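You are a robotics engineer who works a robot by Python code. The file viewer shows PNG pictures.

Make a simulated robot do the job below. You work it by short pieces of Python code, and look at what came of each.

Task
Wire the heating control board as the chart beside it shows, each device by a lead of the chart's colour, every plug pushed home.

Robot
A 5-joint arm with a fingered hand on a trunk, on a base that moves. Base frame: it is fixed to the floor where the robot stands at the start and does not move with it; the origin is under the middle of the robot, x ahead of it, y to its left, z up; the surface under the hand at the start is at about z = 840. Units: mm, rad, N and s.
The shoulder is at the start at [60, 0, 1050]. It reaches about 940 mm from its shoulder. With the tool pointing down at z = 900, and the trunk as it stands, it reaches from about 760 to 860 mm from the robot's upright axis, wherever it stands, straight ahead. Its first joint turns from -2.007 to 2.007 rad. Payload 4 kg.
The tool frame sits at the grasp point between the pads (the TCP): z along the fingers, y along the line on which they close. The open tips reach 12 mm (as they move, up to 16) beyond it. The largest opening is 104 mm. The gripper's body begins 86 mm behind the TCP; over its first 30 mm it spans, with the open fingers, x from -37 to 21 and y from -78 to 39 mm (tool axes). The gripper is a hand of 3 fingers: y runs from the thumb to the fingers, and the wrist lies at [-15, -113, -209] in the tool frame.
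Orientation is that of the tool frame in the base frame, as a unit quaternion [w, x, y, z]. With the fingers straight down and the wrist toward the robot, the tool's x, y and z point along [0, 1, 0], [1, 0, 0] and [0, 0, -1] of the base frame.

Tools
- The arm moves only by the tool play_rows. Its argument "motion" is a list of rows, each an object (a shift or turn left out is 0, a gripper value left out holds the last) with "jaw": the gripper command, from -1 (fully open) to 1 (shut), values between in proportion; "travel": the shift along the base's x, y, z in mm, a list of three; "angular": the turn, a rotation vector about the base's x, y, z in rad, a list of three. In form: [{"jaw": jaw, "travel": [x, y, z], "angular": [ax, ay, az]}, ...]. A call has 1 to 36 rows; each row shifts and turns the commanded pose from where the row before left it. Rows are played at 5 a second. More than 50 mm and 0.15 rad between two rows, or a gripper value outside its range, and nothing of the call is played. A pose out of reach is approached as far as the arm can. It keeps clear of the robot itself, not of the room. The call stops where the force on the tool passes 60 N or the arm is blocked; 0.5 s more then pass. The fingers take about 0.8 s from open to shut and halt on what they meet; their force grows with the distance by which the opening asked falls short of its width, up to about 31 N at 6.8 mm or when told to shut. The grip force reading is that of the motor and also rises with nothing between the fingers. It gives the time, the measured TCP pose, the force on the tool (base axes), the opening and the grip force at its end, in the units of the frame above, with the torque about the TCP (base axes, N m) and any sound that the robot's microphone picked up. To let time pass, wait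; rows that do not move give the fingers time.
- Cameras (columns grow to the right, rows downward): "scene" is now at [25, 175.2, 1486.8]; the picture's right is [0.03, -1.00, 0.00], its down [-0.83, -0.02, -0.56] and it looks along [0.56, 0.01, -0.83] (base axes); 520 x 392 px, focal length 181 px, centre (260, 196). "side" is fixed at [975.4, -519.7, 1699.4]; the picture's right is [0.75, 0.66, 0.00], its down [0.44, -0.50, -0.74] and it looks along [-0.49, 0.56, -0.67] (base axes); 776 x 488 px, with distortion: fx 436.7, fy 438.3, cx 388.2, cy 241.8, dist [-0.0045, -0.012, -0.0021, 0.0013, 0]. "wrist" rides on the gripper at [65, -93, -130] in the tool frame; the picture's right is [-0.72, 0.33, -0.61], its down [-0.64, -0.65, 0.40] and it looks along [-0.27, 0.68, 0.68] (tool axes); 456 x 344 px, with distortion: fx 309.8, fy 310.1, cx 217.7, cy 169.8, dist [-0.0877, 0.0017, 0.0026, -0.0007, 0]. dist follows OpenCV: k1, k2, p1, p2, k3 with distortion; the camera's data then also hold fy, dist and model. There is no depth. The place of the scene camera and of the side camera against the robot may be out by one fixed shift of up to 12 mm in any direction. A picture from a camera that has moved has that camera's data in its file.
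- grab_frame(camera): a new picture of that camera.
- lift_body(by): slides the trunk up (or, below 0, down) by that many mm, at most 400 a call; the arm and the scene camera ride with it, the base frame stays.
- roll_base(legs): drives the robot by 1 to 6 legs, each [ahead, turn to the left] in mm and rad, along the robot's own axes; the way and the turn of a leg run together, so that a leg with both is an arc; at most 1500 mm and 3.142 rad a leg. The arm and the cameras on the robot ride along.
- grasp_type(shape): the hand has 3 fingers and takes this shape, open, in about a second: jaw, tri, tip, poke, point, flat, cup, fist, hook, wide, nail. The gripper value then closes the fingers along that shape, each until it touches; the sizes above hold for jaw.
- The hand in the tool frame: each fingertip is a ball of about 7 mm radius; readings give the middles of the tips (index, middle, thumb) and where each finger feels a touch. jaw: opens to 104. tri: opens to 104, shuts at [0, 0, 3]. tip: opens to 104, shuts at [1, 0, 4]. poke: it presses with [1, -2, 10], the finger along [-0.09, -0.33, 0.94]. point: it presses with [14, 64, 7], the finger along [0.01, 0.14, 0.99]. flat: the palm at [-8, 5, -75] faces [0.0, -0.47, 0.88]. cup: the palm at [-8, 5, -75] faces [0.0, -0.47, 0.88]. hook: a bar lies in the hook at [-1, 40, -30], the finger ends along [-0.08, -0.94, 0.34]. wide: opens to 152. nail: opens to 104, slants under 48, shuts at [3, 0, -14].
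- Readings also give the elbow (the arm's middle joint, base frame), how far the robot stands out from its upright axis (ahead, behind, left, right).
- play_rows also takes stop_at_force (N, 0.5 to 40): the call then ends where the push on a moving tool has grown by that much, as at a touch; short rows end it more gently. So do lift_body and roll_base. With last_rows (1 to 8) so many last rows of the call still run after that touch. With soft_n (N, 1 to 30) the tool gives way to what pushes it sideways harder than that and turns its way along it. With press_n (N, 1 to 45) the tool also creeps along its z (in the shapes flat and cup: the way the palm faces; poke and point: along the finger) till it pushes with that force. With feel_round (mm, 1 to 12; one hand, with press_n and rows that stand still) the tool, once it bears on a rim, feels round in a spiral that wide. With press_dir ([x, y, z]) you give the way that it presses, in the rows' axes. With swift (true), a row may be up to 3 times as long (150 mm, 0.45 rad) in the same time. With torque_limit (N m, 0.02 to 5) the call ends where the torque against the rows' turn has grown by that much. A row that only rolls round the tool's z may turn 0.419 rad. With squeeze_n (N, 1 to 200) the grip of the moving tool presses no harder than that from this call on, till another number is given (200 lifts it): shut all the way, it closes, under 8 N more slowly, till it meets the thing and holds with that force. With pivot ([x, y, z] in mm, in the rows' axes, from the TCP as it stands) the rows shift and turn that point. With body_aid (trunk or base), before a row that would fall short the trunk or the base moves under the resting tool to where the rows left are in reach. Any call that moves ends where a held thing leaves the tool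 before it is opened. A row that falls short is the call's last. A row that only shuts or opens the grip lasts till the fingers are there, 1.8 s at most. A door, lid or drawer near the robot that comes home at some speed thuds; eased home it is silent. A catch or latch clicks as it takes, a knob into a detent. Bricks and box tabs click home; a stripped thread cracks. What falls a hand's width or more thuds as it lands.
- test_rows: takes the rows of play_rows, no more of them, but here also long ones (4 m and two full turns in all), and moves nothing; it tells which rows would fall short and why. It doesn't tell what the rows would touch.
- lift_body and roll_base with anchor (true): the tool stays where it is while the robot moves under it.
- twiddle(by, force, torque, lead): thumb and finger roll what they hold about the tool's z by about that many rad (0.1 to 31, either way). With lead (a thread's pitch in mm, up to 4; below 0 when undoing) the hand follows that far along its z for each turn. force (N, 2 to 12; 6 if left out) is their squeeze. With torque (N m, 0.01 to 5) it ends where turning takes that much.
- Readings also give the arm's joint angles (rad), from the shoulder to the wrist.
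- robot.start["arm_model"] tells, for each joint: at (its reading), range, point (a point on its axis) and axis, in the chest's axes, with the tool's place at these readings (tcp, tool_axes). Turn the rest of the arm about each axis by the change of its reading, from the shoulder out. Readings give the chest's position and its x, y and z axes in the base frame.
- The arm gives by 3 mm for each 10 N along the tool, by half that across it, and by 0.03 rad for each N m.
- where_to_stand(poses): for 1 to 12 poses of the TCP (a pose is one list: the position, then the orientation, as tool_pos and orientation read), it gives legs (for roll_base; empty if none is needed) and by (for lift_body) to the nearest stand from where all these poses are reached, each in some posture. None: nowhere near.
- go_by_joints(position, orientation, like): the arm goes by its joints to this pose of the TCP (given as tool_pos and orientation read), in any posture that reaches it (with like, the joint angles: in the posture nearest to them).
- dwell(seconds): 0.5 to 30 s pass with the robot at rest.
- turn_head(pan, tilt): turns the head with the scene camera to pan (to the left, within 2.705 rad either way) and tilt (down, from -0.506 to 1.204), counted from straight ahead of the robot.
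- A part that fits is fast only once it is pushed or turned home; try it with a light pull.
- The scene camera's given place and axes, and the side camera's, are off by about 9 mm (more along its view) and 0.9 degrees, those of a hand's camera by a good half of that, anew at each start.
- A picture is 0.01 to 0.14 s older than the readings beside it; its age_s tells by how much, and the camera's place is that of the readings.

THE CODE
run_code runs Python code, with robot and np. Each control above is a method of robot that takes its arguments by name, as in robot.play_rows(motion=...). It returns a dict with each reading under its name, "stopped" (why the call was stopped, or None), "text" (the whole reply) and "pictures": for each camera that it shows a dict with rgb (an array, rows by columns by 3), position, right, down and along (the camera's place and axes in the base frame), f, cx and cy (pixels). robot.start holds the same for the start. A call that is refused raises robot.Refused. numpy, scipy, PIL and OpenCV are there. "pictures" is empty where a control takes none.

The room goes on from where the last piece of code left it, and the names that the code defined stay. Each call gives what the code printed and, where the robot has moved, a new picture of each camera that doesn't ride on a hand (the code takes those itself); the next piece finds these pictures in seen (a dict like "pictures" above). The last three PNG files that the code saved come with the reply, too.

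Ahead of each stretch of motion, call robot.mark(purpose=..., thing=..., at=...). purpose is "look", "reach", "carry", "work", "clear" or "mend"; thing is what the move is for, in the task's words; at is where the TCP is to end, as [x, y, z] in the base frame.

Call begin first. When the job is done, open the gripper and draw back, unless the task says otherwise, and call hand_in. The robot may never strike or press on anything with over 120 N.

Request:
begin()

```text
The code runs in /workdir/runs/start0.
time_s: 0.0
tool_pos: [488.9, -264.7, 1202.8]
orientation: [-0.002, 0.883, 0.469, 0.003]
contact_force: [-0.8, -0.2, -0.6]
torque: [0.01, 0.0, -0.02]
grip_width: 103.3
gripper_force: 0.1
shape: jaw
fingertips: [[5.7, 57.3, 2.7], [-11.2, 59.0, 3.6], [-0.3, -58.7, 1.5]]
joint angles: [0.585, -0.009, 0.0, 1.62, 0.0, 0.883, 0.012]
elbow: [87.1, -17.6, 1392.0]
trunk travel left (down, up): [-563.0, 427.0]
robot x, y, heading: [-1.4, 2.5, 0.002]
stands out: [552.0, 286.0, 326.0, 326.0]
chest position: [0.4, -0.2, 1048.9]
chest axes: [[1.0, 0.0, 0.0], [0.0, 1.0, 0.0], [0.0, 0.0, 1.0]]
head pan, tilt: [0.026, 0.977]
at 0 s; pictures: scene, side
```

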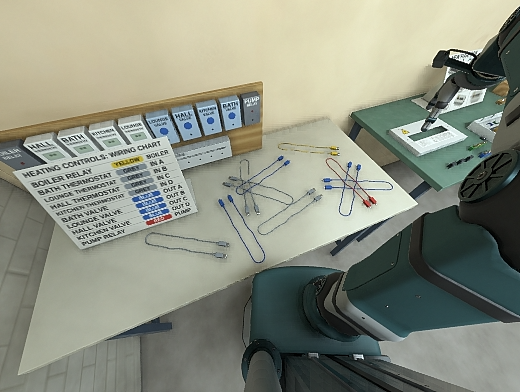

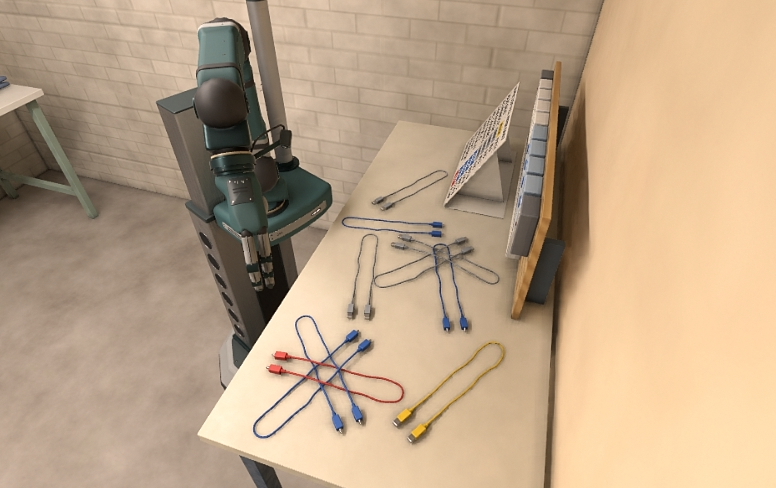

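```python
import cv2, numpy as np, json
from PIL import Image
print(robot.start.keys())
for k,v in robot.start.items():
    if k not in ('pictures',): print(k, v)
for c,p in robot.start['pictures'].items():
    print(c, {k:(v if k!='rgb' else v.shape) for k,v in p.items()})
def save(img,name,scale=1,box=None):
    im=img
    if box is not None:
        im=im[box[1]:box[3],box[0]:box[2]]
    if scale!=1:
        im=cv2.resize(im,None,fx=scale,fy=scale,interpolation=cv2.INTER_CUBIC)
    Image.fromarray(im).save(name)
S=robot.start['pictures']
save(S['scene']['rgb'],'a.png',5,(0,70,280,270))
save(S['side']['rgb'],'b.png',2)
w=robot.grab_frame(camera='wrist')
print(w.keys())
save(w['pictures']['wrist']['rgb'],'c.png',2)
print({k:(v if k!='rgb' else v.shape) for k,v in w['pictures']['wrist'].items()})
```

```text
dict_keys(['stopped', 'text', 'time_s', 'tool_pos', 'orientation', 'contact_force', 'torque', 'grip_width', 'gripper_force', 'shape', 'fingertips', 'joint angles', 'elbow', 'trunk travel left (down, up)', 'robot x, y, heading', 'stands out', 'chest position', 'chest axes', 'head pan, tilt', 'pictures', 'arm_model'])
stopped None
text time_s: 0.0
tool_pos: [488.9, -264.7, 1202.8]
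orientation: [-0.002, 0.883, 0.469, 0.003]
contact_force: [-0.8, -0.2, -0.6]
torque: [0.01, 0.0, -0.02]
grip_width: 103.3
gripper_force: 0.1
shape: jaw
fingertips: [[5.7, 57.3, 2.7], [-11.2, 59.0, 3.6], [-0.3, -58.7, 1.5]]
joint angles: [0.585, -0.009, 0.0, 1.62, 0.0, 0.883, 0.012]
elbow: [87.1, -17.6, 1392.0]
trunk travel left (down, up): [-563.0, 427.0]
robot x, y, heading: [-1.4, 2.5, 0.002]
stands out: [552.0, 286.0, 326.0, 326.0]
chest position: [0.4, -0.2, 1048.9]
chest axes: [[1.0, 0.0, 0.0], [0.0, 1.0, 0.0], [0.0, 0.0, 1.0]]
head pan, tilt: [0.026, 0.977]
time_s 0.0
tool_pos [488.9, -264.7, 1202.8]
orientation [-0.002, 0.883, 0.469, 0.003]
contact_force [-0.8, -0.2, -0.6]
torque [0.01, 0.0, -0.02]
grip_width 103.3
gripper_force 0.1
shape jaw
fingertips [[5.7, 57.3, 2.7], [-11.2, 59.0, 3.6], [-0.3, -58.7, 1.5]]
joint angles [0.585, -0.009, 0.0, 1.62, 0.0, 0.883, 0.012]
elbow [87.1, -17.6, 1392.0]
trunk travel left (down, up) [-563.0, 427.0]
robot x, y, heading [-1.4, 2.5, 0.002]
stands out [552.0, 286.0, 326.0, 326.0]
chest position [0.4, -0.2, 1048.9]
chest axes [[1.0, 0.0, 0.0], [0.0, 1.0, 0.0], [0.0, 0.0, 1.0]]
head pan, tilt [0.026, 0.977]
arm_model {'at': [0.58399, -0.0082, 0.0, 1.62036, 0.0, 0.88383, 0.01309], 'range': [[-1.95477, 1.95477], [-0.31416, 2.70526], [0.0, 0.0], [0.03491, 2.56563], [0.0, 0.0], [-2.00713, 2.00713], [-3.00197, 3.00197]], 'point': [[60.0, 0.0, -99.9], [60.0, 0.0, 0.1], [59.3, 0.4, 101.9], [88.9, -19.1, 339.7], [184.7, -82.5, 372.4], [385.7, -215.3, 362.4], [420.9, -238.6, 306.5]], 'axis': [[0.0, 0.0, -1.0], [0.5514, 0.8343, 0.0], [0.0, 0.0, 0.0], [0.5514, 0.8343, 0.0], [0.0, 0.0, 0.0], [0.5514, 0.8343, 0.0], [0.502, -0.3317, -0.7987]], 'slides': [False, False, False, False, False, False, False], 'tcp': [489.1, -265.0, 153.3], 'tool_axes':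 [[0.56, 0.8285, 0.0079], [0.8285, -0.56, -0.0002], [0.0043, 0.0066, -1.0]]}
scene {'position': array([  25. ,  175.2, 1486.8]), 'right': array([ 0.0263, -0.9997,  0.    ]), 'down': array([-0.8286, -0.0218, -0.5595]), 'along': array([ 0.5593,  0.0147, -0.8288]), 'f': 180.9, 'cx': 260.0, 'cy': 196.0, 'age_s': 0.038, 'rgb': (392, 520, 3)}
wrist {'position': array([ 447.7, -159.3, 1335.3]), 'right': array([-0.1347, -0.782 ,  0.6086]), 'down': array([-0.8975, -0.1641, -0.4094]), 'along': array([ 0.42  , -0.6013, -0.6797]), 'f': 309.8, 'cx': 217.7, 'cy': 169.8, 'fy': 310.1, 'dist': array([-0.0877,  0.0017,  0.0026, -0.0007,  0.    ]), 'model': 'radial', 'age_s': 0.045, 'rgb': (344, 456, 3)}
side {'position': array([ 975.4, -519.7, 1699.4]), 'right': array([0.751 , 0.6603, 0.    ]), 'down': array([ 0.4414, -0.502 , -0.7437]), 'along': array([-0.4911,  0.5585, -0.6685]), 'f': 436.7, 'cx': 388.2, 'cy': 241.8, 'fy': 438.3, 'dist': array([-0.0045, -0.012 , -0.0021,  0.0013,  0.    ]), 'model': 'radial', 'age_s': 0.115, 'rgb': (488, 776, 3)}
dict_keys(['stopped', 'text', 'taken', 'pictures'])
{'position': array([ 447.7, -159.3, 1335.3]), 'right': array([-0.1347, -0.782 ,  0.6086]), 'down': array([-0.8975, -0.1641, -0.4094]), 'along': array([ 0.42  , -0.6013, -0.6797]), 'f': 309.8, 'cx': 217.7, 'cy': 169.8, 'fy': 310.1, 'dist': array([-0.0877,  0.0017,  0.0026, -0.0007,  0.    ]), 'model': 'radial', 'age_s': 0.045, 'rgb': (344, 456, 3)}
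at 0 s; pictures: a.png, b.png, c.png
```

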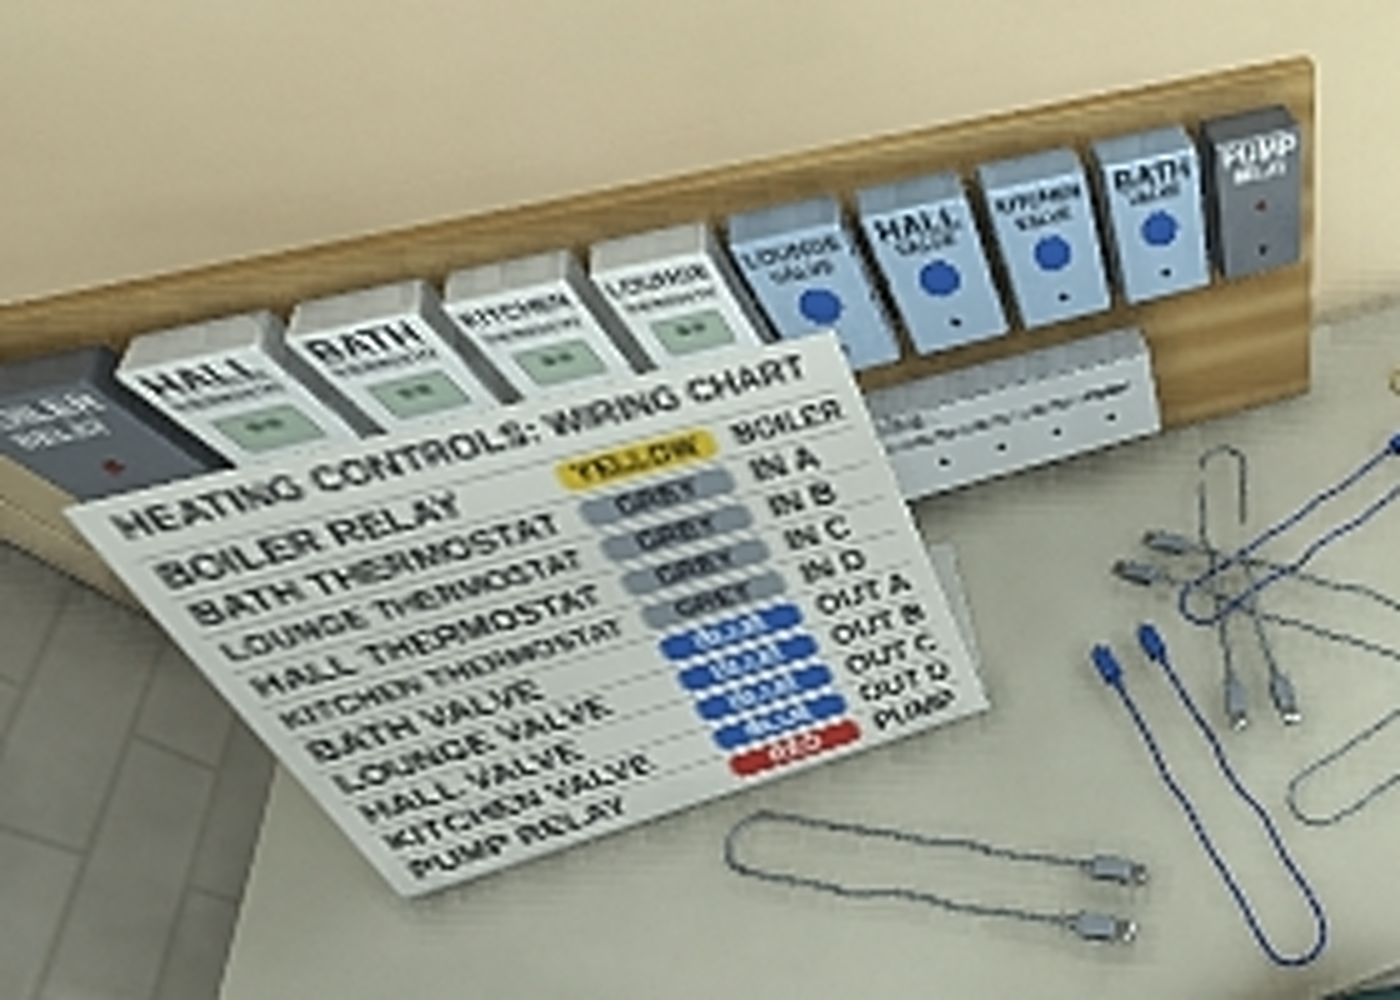

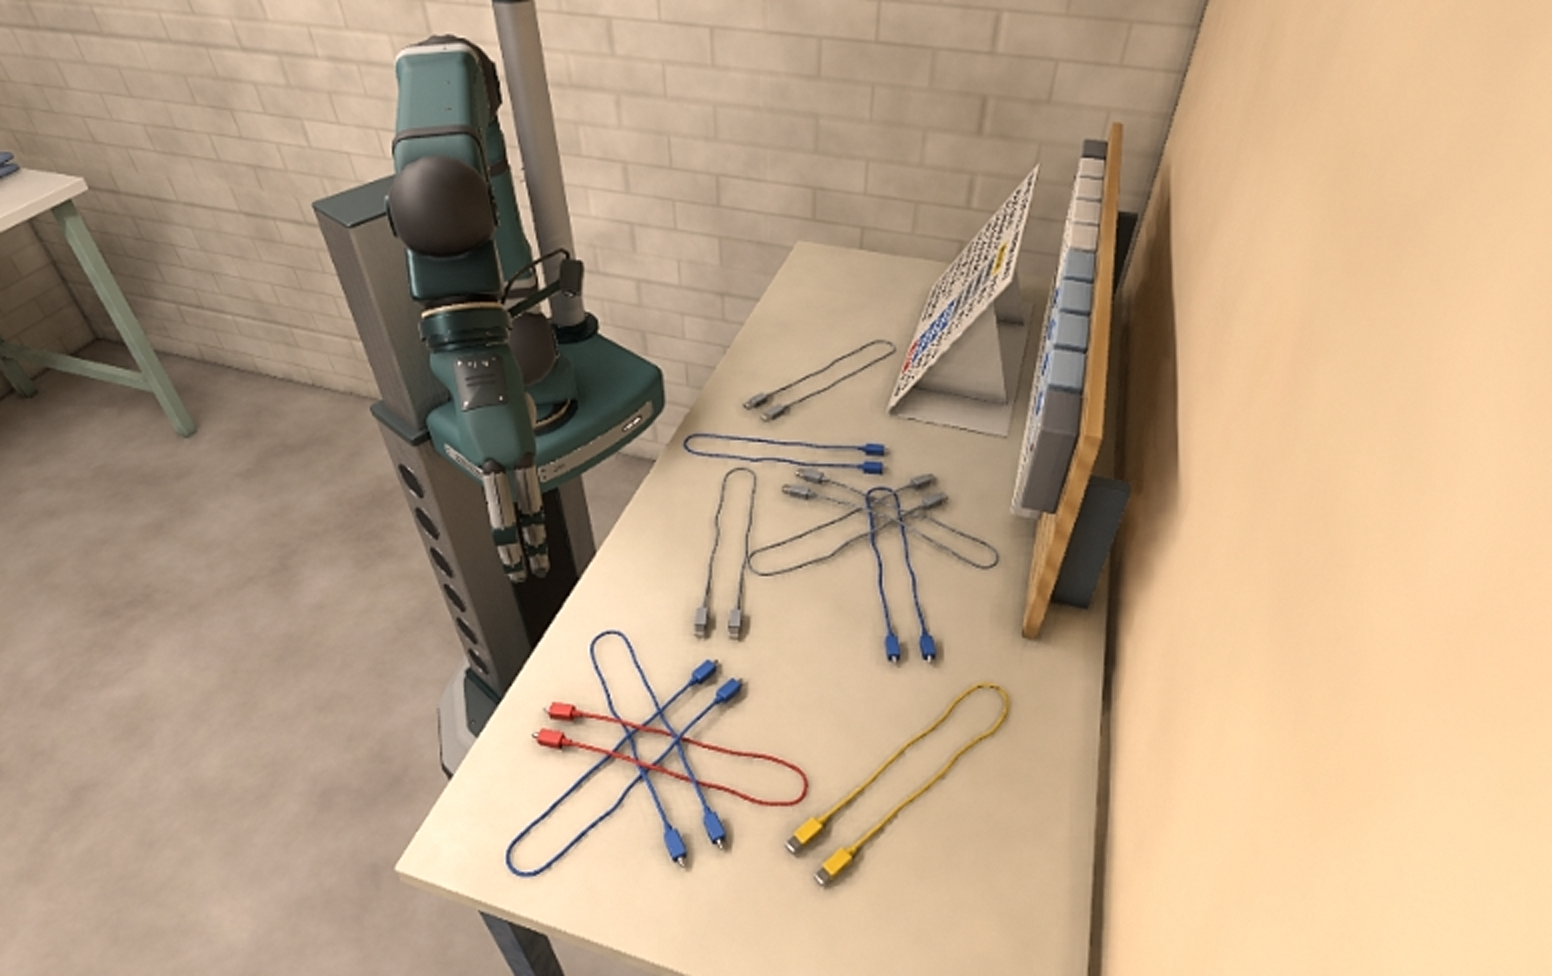

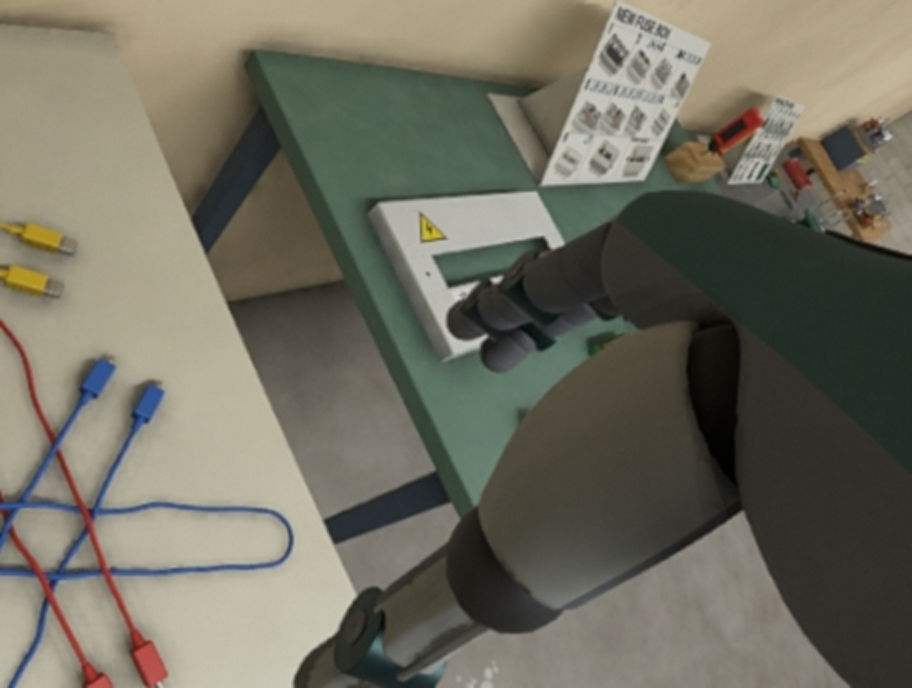

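```python
def Kd(c):
    K=np.array([[c['f'],0,c['cx']],[0,c.get('fy',c['f']),c['cy']],[0,0,1.]])
    d=np.array(c.get('dist',np.zeros(5)),float)
    return K,d
def Rc(c):
    R=np.array([c['right'],c['down'],c['along']],float)
    u,s,vt=np.linalg.svd(R); return u@vt
def ray(c,uv):
    K,d=Kd(c)
    p=cv2.undistortPoints(np.array(uv,float).reshape(1,1,2),K,d).reshape(2)
    v=Rc(c).T@np.array([p[0],p[1],1.]); return v/np.linalg.norm(v)
def proj(c,P):
    K,d=Kd(c); P=np.array(P,float).reshape(-1,3)
    Q=(P-c['position'])@Rc(c).T
    uv,_=cv2.projectPoints(Q,np.zeros(3),np.zeros(3),K,d)
    return uv.reshape(-1,2)
def onz(c,uv,z):
    v=ray(c,uv); return c['position']+v*(z-c['position'][2])/v[2]
def onplane(c,uv,p0,n):
    v=ray(c,uv); return c['position']+v*np.dot(np.array(p0)-c['position'],n)/np.dot(v,n)
def tri(obs):
    A=np.zeros((3,3));b=np.zeros(3)
    for c,uv in obs:
        v=ray(c,uv);M=np.eye(3)-np.outer(v,v);A+=M;b+=M@c['position']
    P=np.linalg.solve(A,b)
    return P,[np.round(proj(c,P)[0]-uv,1) for c,uv in obs]
np.set_printoptions(precision=3,suppress=True,linewidth=160)
def multi(cam,n=8):
    ims=[robot.grab_frame(camera=cam)['pictures'][cam] for i in range(n)]
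    c=dict(ims[0]); c['rgb']=np.mean([i['rgb'].astype(float) for i in ims],0).round().astype(np.uint8)
    c['std']=np.std([i['rgb'].astype(float) for i in ims],0).mean()
    return c
sd=multi('side',4); sc=multi('scene',4)
print(sd['std'],sc['std'])
save(sd['rgb'],'a.png',6,(240,300,520,460))
save(sd['rgb'],'b.png',6,(330,150,570,345))
save(sc['rgb'],'c.png',6,(130,120,400,280))
```

```text
0.6019315742358977 0.6023563537768488
at 0 s; pictures: a.png, b.png, c.png
```

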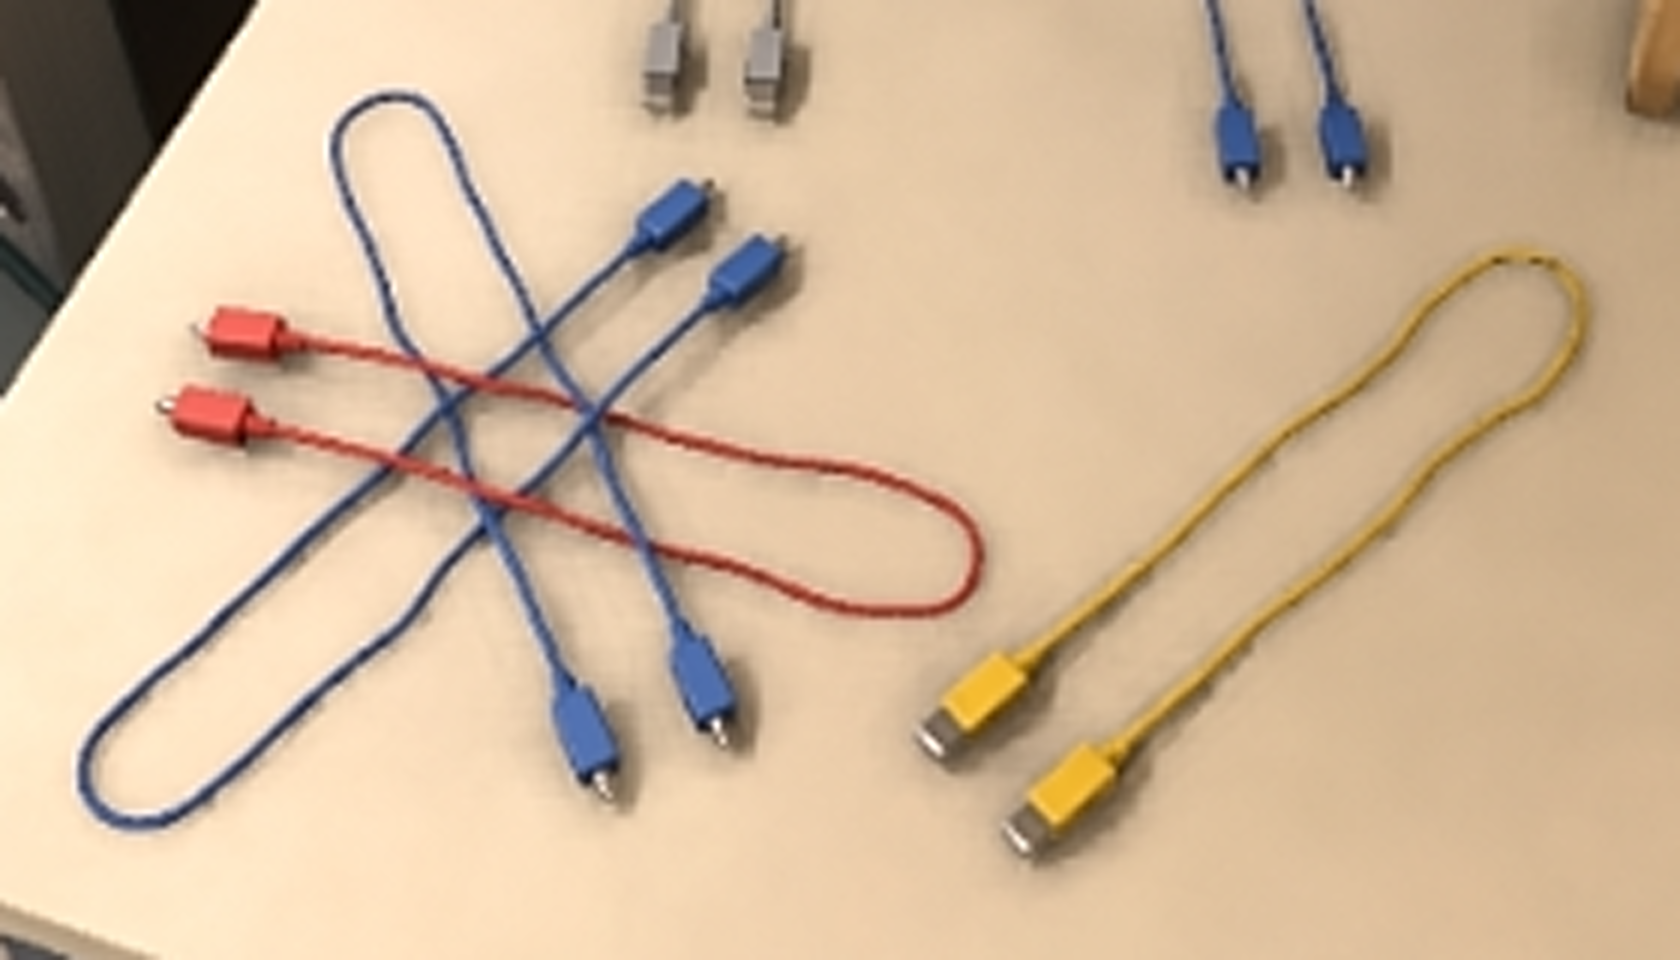

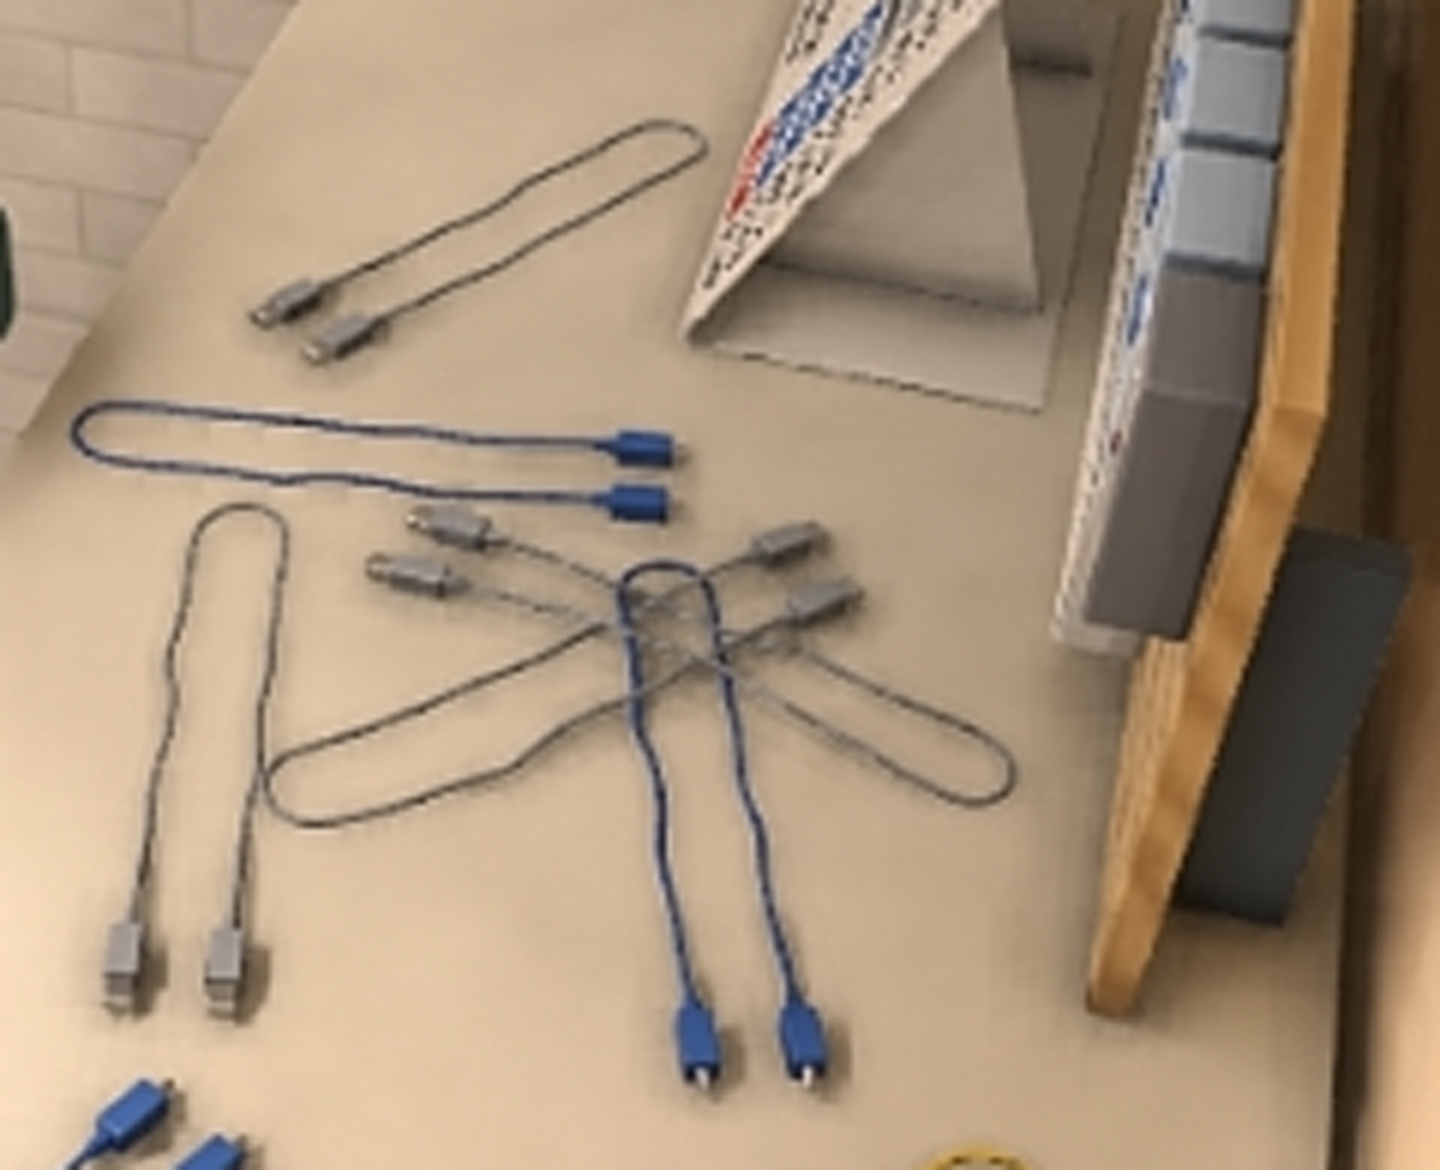

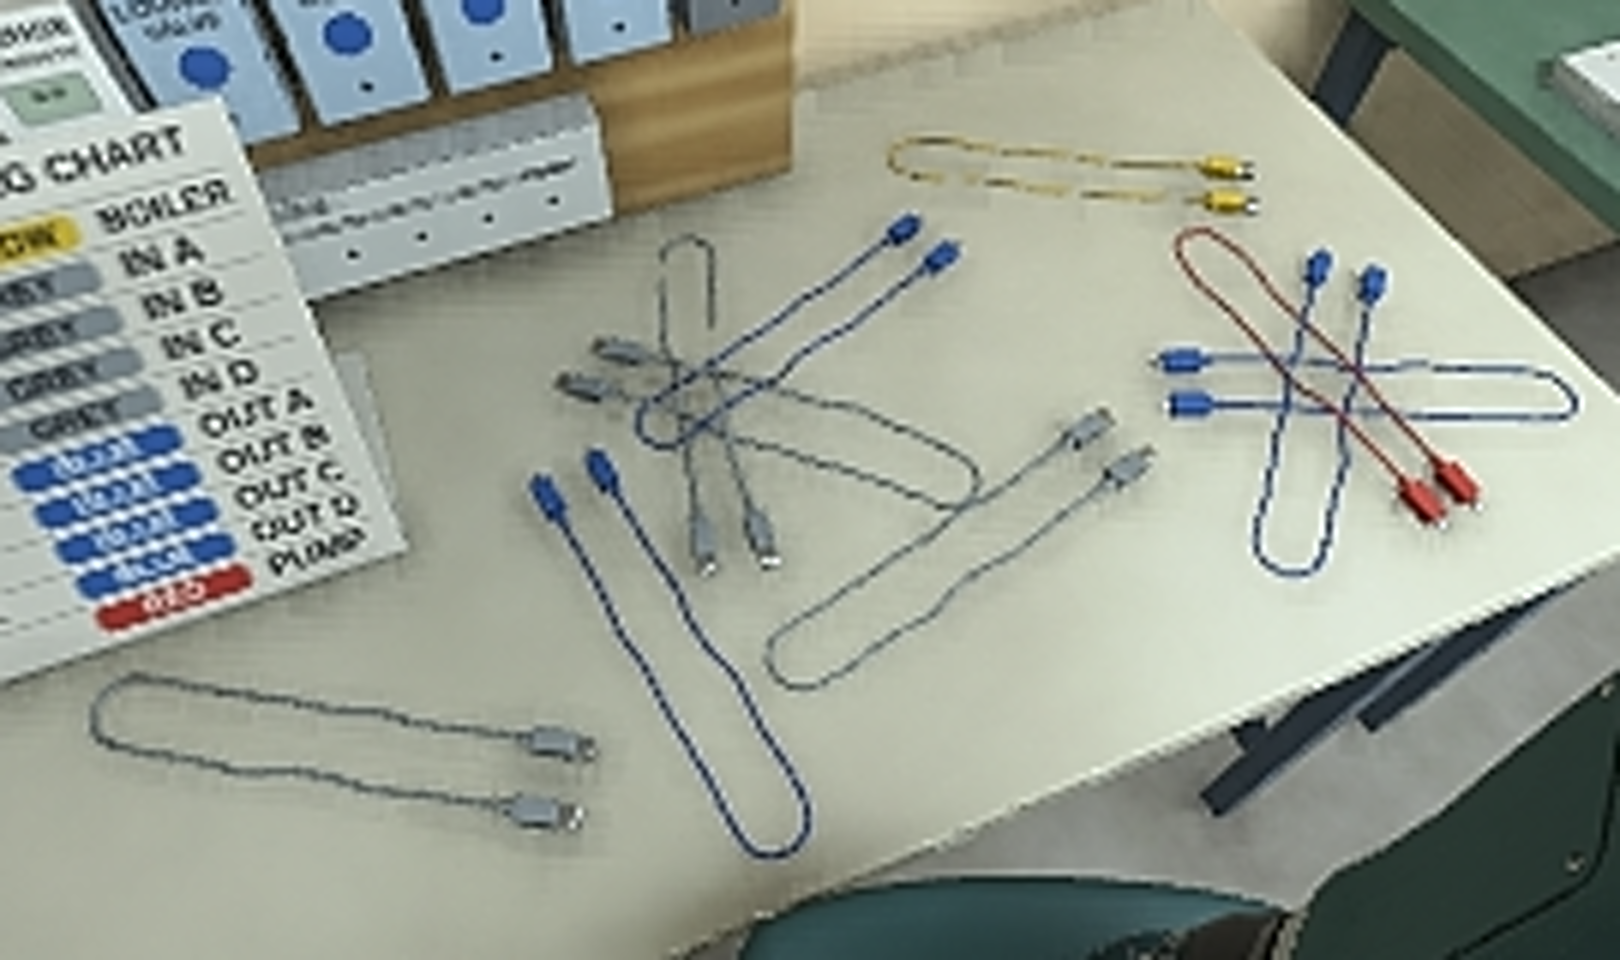

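```python
def U(p,o,s): return np.array([(p[0]+.5)/s-.5+o[0],(p[1]+.5)/s-.5+o[1]])
A=lambda *p:U(p,(240,300),6); B=lambda *p:U(p,(330,150),6); C=lambda *p:U(p,(130,120),6)
S2=lambda *p:U(p,(0,0),2); C5=lambda *p:U(p,(0,70),5)
pairs={'y1':(A(985,690),C(1222,203)),'y2':(A(1072,785),C(1218,167)),'r1':(A(245,333),C(1420,498)),'r2':(A(210,413),C(1455,482)),
'bA1':(A(675,212),C(1187,404)),'bA2':(A(750,268),C(1181,360)),'bB1':(A(587,735),C(1372,281)),'bB2':(A(703,678),C(1319,266)),
'bC1':(B(698,1040),C(942,257)),'bC2':(B(803,1035),C(903,229)),'bD1':(B(645,448),C(546,496)),'bD2':(B(640,502),C(601,468)),
'gA1':(B(297,298),C(535,810)),'gA2':(B(350,333),C(555,742)),'gB1':(B(122,950),C(1128,467)),'gB2':(B(224,955),C(1083,430)),
'gC1':(B(455,524),C(703,530)),'gC2':(B(420,575),C(759,525)),'gD1':(B(785,543),C(585,385)),'gD2':(B(820,600),C(625,350)),
'chartBR':(B(690,335),C(405,550)),'chartTR':(S2(1040,165),C5(835,333)),'chartbaseR':(B(1040,410),C(360,352)),
'boardBR':(B(1090,1010),C(792,170)),'boardTR':(B(1280,410),C5(1312,65)),
'pumpTRfront':(B(1140,390),C5(1298,125)),'pumpBRfront':(B(1085,625),C5(1298,265)),'hubBR':(B(1055,640),C(612,215)),
'boardTL':(S2(1113,125),C5(0,300))}
for k,(a,b) in pairs.items():
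    P,e=tri([(sd,a),(sc,b)]); print(k,P.round(0),e, onz(sd,a,848).round(0), onz(sc,b,848).round(0))
for n,uv in {'tabFR':S2(397,870),'tabFL':S2(797,242),'tabback':S2(1090,970),'tabback2':S2(1108,620)}.items(): print(n,onz(sd,uv,840))
for n,uv in {'tabFR':(417,204),'tabFL':(19,373),'tabBR':(331,118),'tabL':(52,187)}.items(): print(n,onz(sc,uv,840))
```

```text
y1 [ 721. -179.  850.] [array([ 1.5, -0.5]), array([0.6, 0.3])] [ 719. -181.  848.] [ 726. -178.  848.]
y2 [ 764. -184.  851.] [array([ 2. , -0.7]), array([0.7, 0.4])] [ 761. -187.  848.] [ 771. -183.  848.]
r1 [ 428. -256.  855.] [array([ 2.4, -0.2]), array([1.4, 0.6])] [ 419. -258.  848.] [ 435. -256.  848.]
r2 [ 443. -286.  852.] [array([ 2.3, -0.2]), array([1.3, 0.5])] [ 437. -288.  848.] [ 449. -284.  848.]
bA1 [ 507. -110.  852.] [array([ 1.4, -0.3]), array([0.7, 0.4])] [ 502. -111.  848.] [ 512. -109.  848.]
bA2 [ 547. -111.  854.] [array([ 1. , -0.3]), array([0.5, 0.3])] [ 543. -110.  848.] [ 554. -112.  848.]
bB1 [ 633. -279.  852.] [array([ 1.7, -0.4]), array([0.7, 0.3])] [ 629. -281.  848.] [ 639. -279.  848.]
bB2 [ 648. -240.  853.] [array([ 1.3, -0.3]), array([0.6, 0.3])] [ 645. -241.  848.] [ 655. -241.  848.]
bC1 [651.  62. 853.] [array([ 0.6, -0.3]), array([0.2, 0.2])] [648.  64. 848.] [657.  62. 848.]
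bC2 [681.  92. 853.] [array([ 0.7, -0.4]), array([0.3, 0.2])] [678.  94. 848.] [688.  93. 848.]
bD1 [414. 346. 855.] [array([ 0.7, -0.4]), array([0.4, 0.4])] [409. 350. 848.] [420. 350. 848.]
bD2 [438. 310. 856.] [array([ 0.8, -0.5]), array([0.5, 0.4])] [432. 315. 848.] [445. 314. 848.]
gA1 [201. 320. 859.] [array([ 0.7, -0.3]), array([0.5, 0.4])] [191. 328. 848.] [205. 324. 848.]
gA2 [242. 315. 858.] [array([ 0.4, -0.2]), array([0.3, 0.2])] [233. 323. 848.] [246. 318. 848.]
gB1 [448. -58. 856.] [array([ 1.5, -0.4]), array([0.8, 0.5])] [441. -57. 848.] [455. -58. 848.]
gB2 [480. -31. 854.] [array([ 1.4, -0.4]), array([0.7, 0.5])] [474. -30. 848.] [487. -30. 848.]
gC1 [385. 234. 862.] [array([ 1.4, -0.7]), array([0.9, 0.7])] [374. 241. 848.] [396. 239. 848.]
gC2 [393. 198. 858.] [array([ 1.2, -0.6]), array([0.7, 0.6])] [385. 202. 848.] [401. 201. 848.]
gD1 [509. 331. 857.] [array([ 0.7, -0.5]), array([0.4, 0.4])] [504. 337. 848.] [518. 335. 848.]
gD2 [544. 306. 857.] [array([ 0.3, -0.2]), array([0.2, 0.1])] [539. 314. 848.] [553. 309. 848.]
chartBR [374. 437. 852.] [array([-0.1,  0.1]), array([-0.1, -0.1])] [371. 442. 848.] [375. 438. 848.]
chartTR [ 480.  493. 1201.] [array([-17.9,  22.5]), array([-18.1, -22. ])] [  66. 1488.  848.] [838. 709. 848.]
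chartbaseR [545. 510. 848.] [array([ 0.1, -0.1]), array([0.1, 0.1])] [544. 509. 848.] [545. 510. 848.]
boardBR [759. 185. 845.] [array([ 0.5, -0.3]), array([0.2, 0.2])] [759. 182. 848.] [757. 186. 848.]
boardTR [ 761.  186. 1160.] [array([ 0.4, -0.4]), array([0.2, 0.3])] [638. 591. 848.] [1467.  198.  848.]
pumpTRfront [ 712.  194. 1139.] [array([ 1., -1.]), array([0.5, 0.7])] [575. 558. 848.] [1294.  214.  848.]
pumpBRfront [ 712.  196. 1024.] [array([ 0.3, -0.2]), array([0.1, 0.1])] [643. 382. 848.] [975. 205. 848.]
hubBR [654. 324. 888.] [array([ 0.5, -0.4]), array([0.3, 0.3])] [638. 364. 848.] [698. 336. 848.]
boardTL [ 437.  907. 1182.] [array([-0.9,  2.1]), array([-3.3, -2. ])] [  81. 1858.  848.] [ 871. 1673.  848.]
tabFR [ 438.145 -479.955  840.   ]
tabFL [-129.301  800.992  840.   ]
tabback [ 995.812 -110.645  840.   ]
tabback2 [824.479 281.26  840.   ]
tabFR [ 438.339 -471.802  840.   ]
tabFL [-109.607  797.972  840.   ]
tabBR [1045.263 -230.145  840.   ]
tabL [ 485.495 1116.079  840.   ]
at 0 s; pictures: none, as the robot has not moved
```

```python
save(sd['rgb'],'a.png',7,(430,50,590,260))
save(sc['rgb'],'b.png',8,(0,100,210,260))
save(sd['rgb'],'c.png',4,(140,0,360,400))
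```

```text
at 0 s; pictures: a.png, b.png, c.png
```

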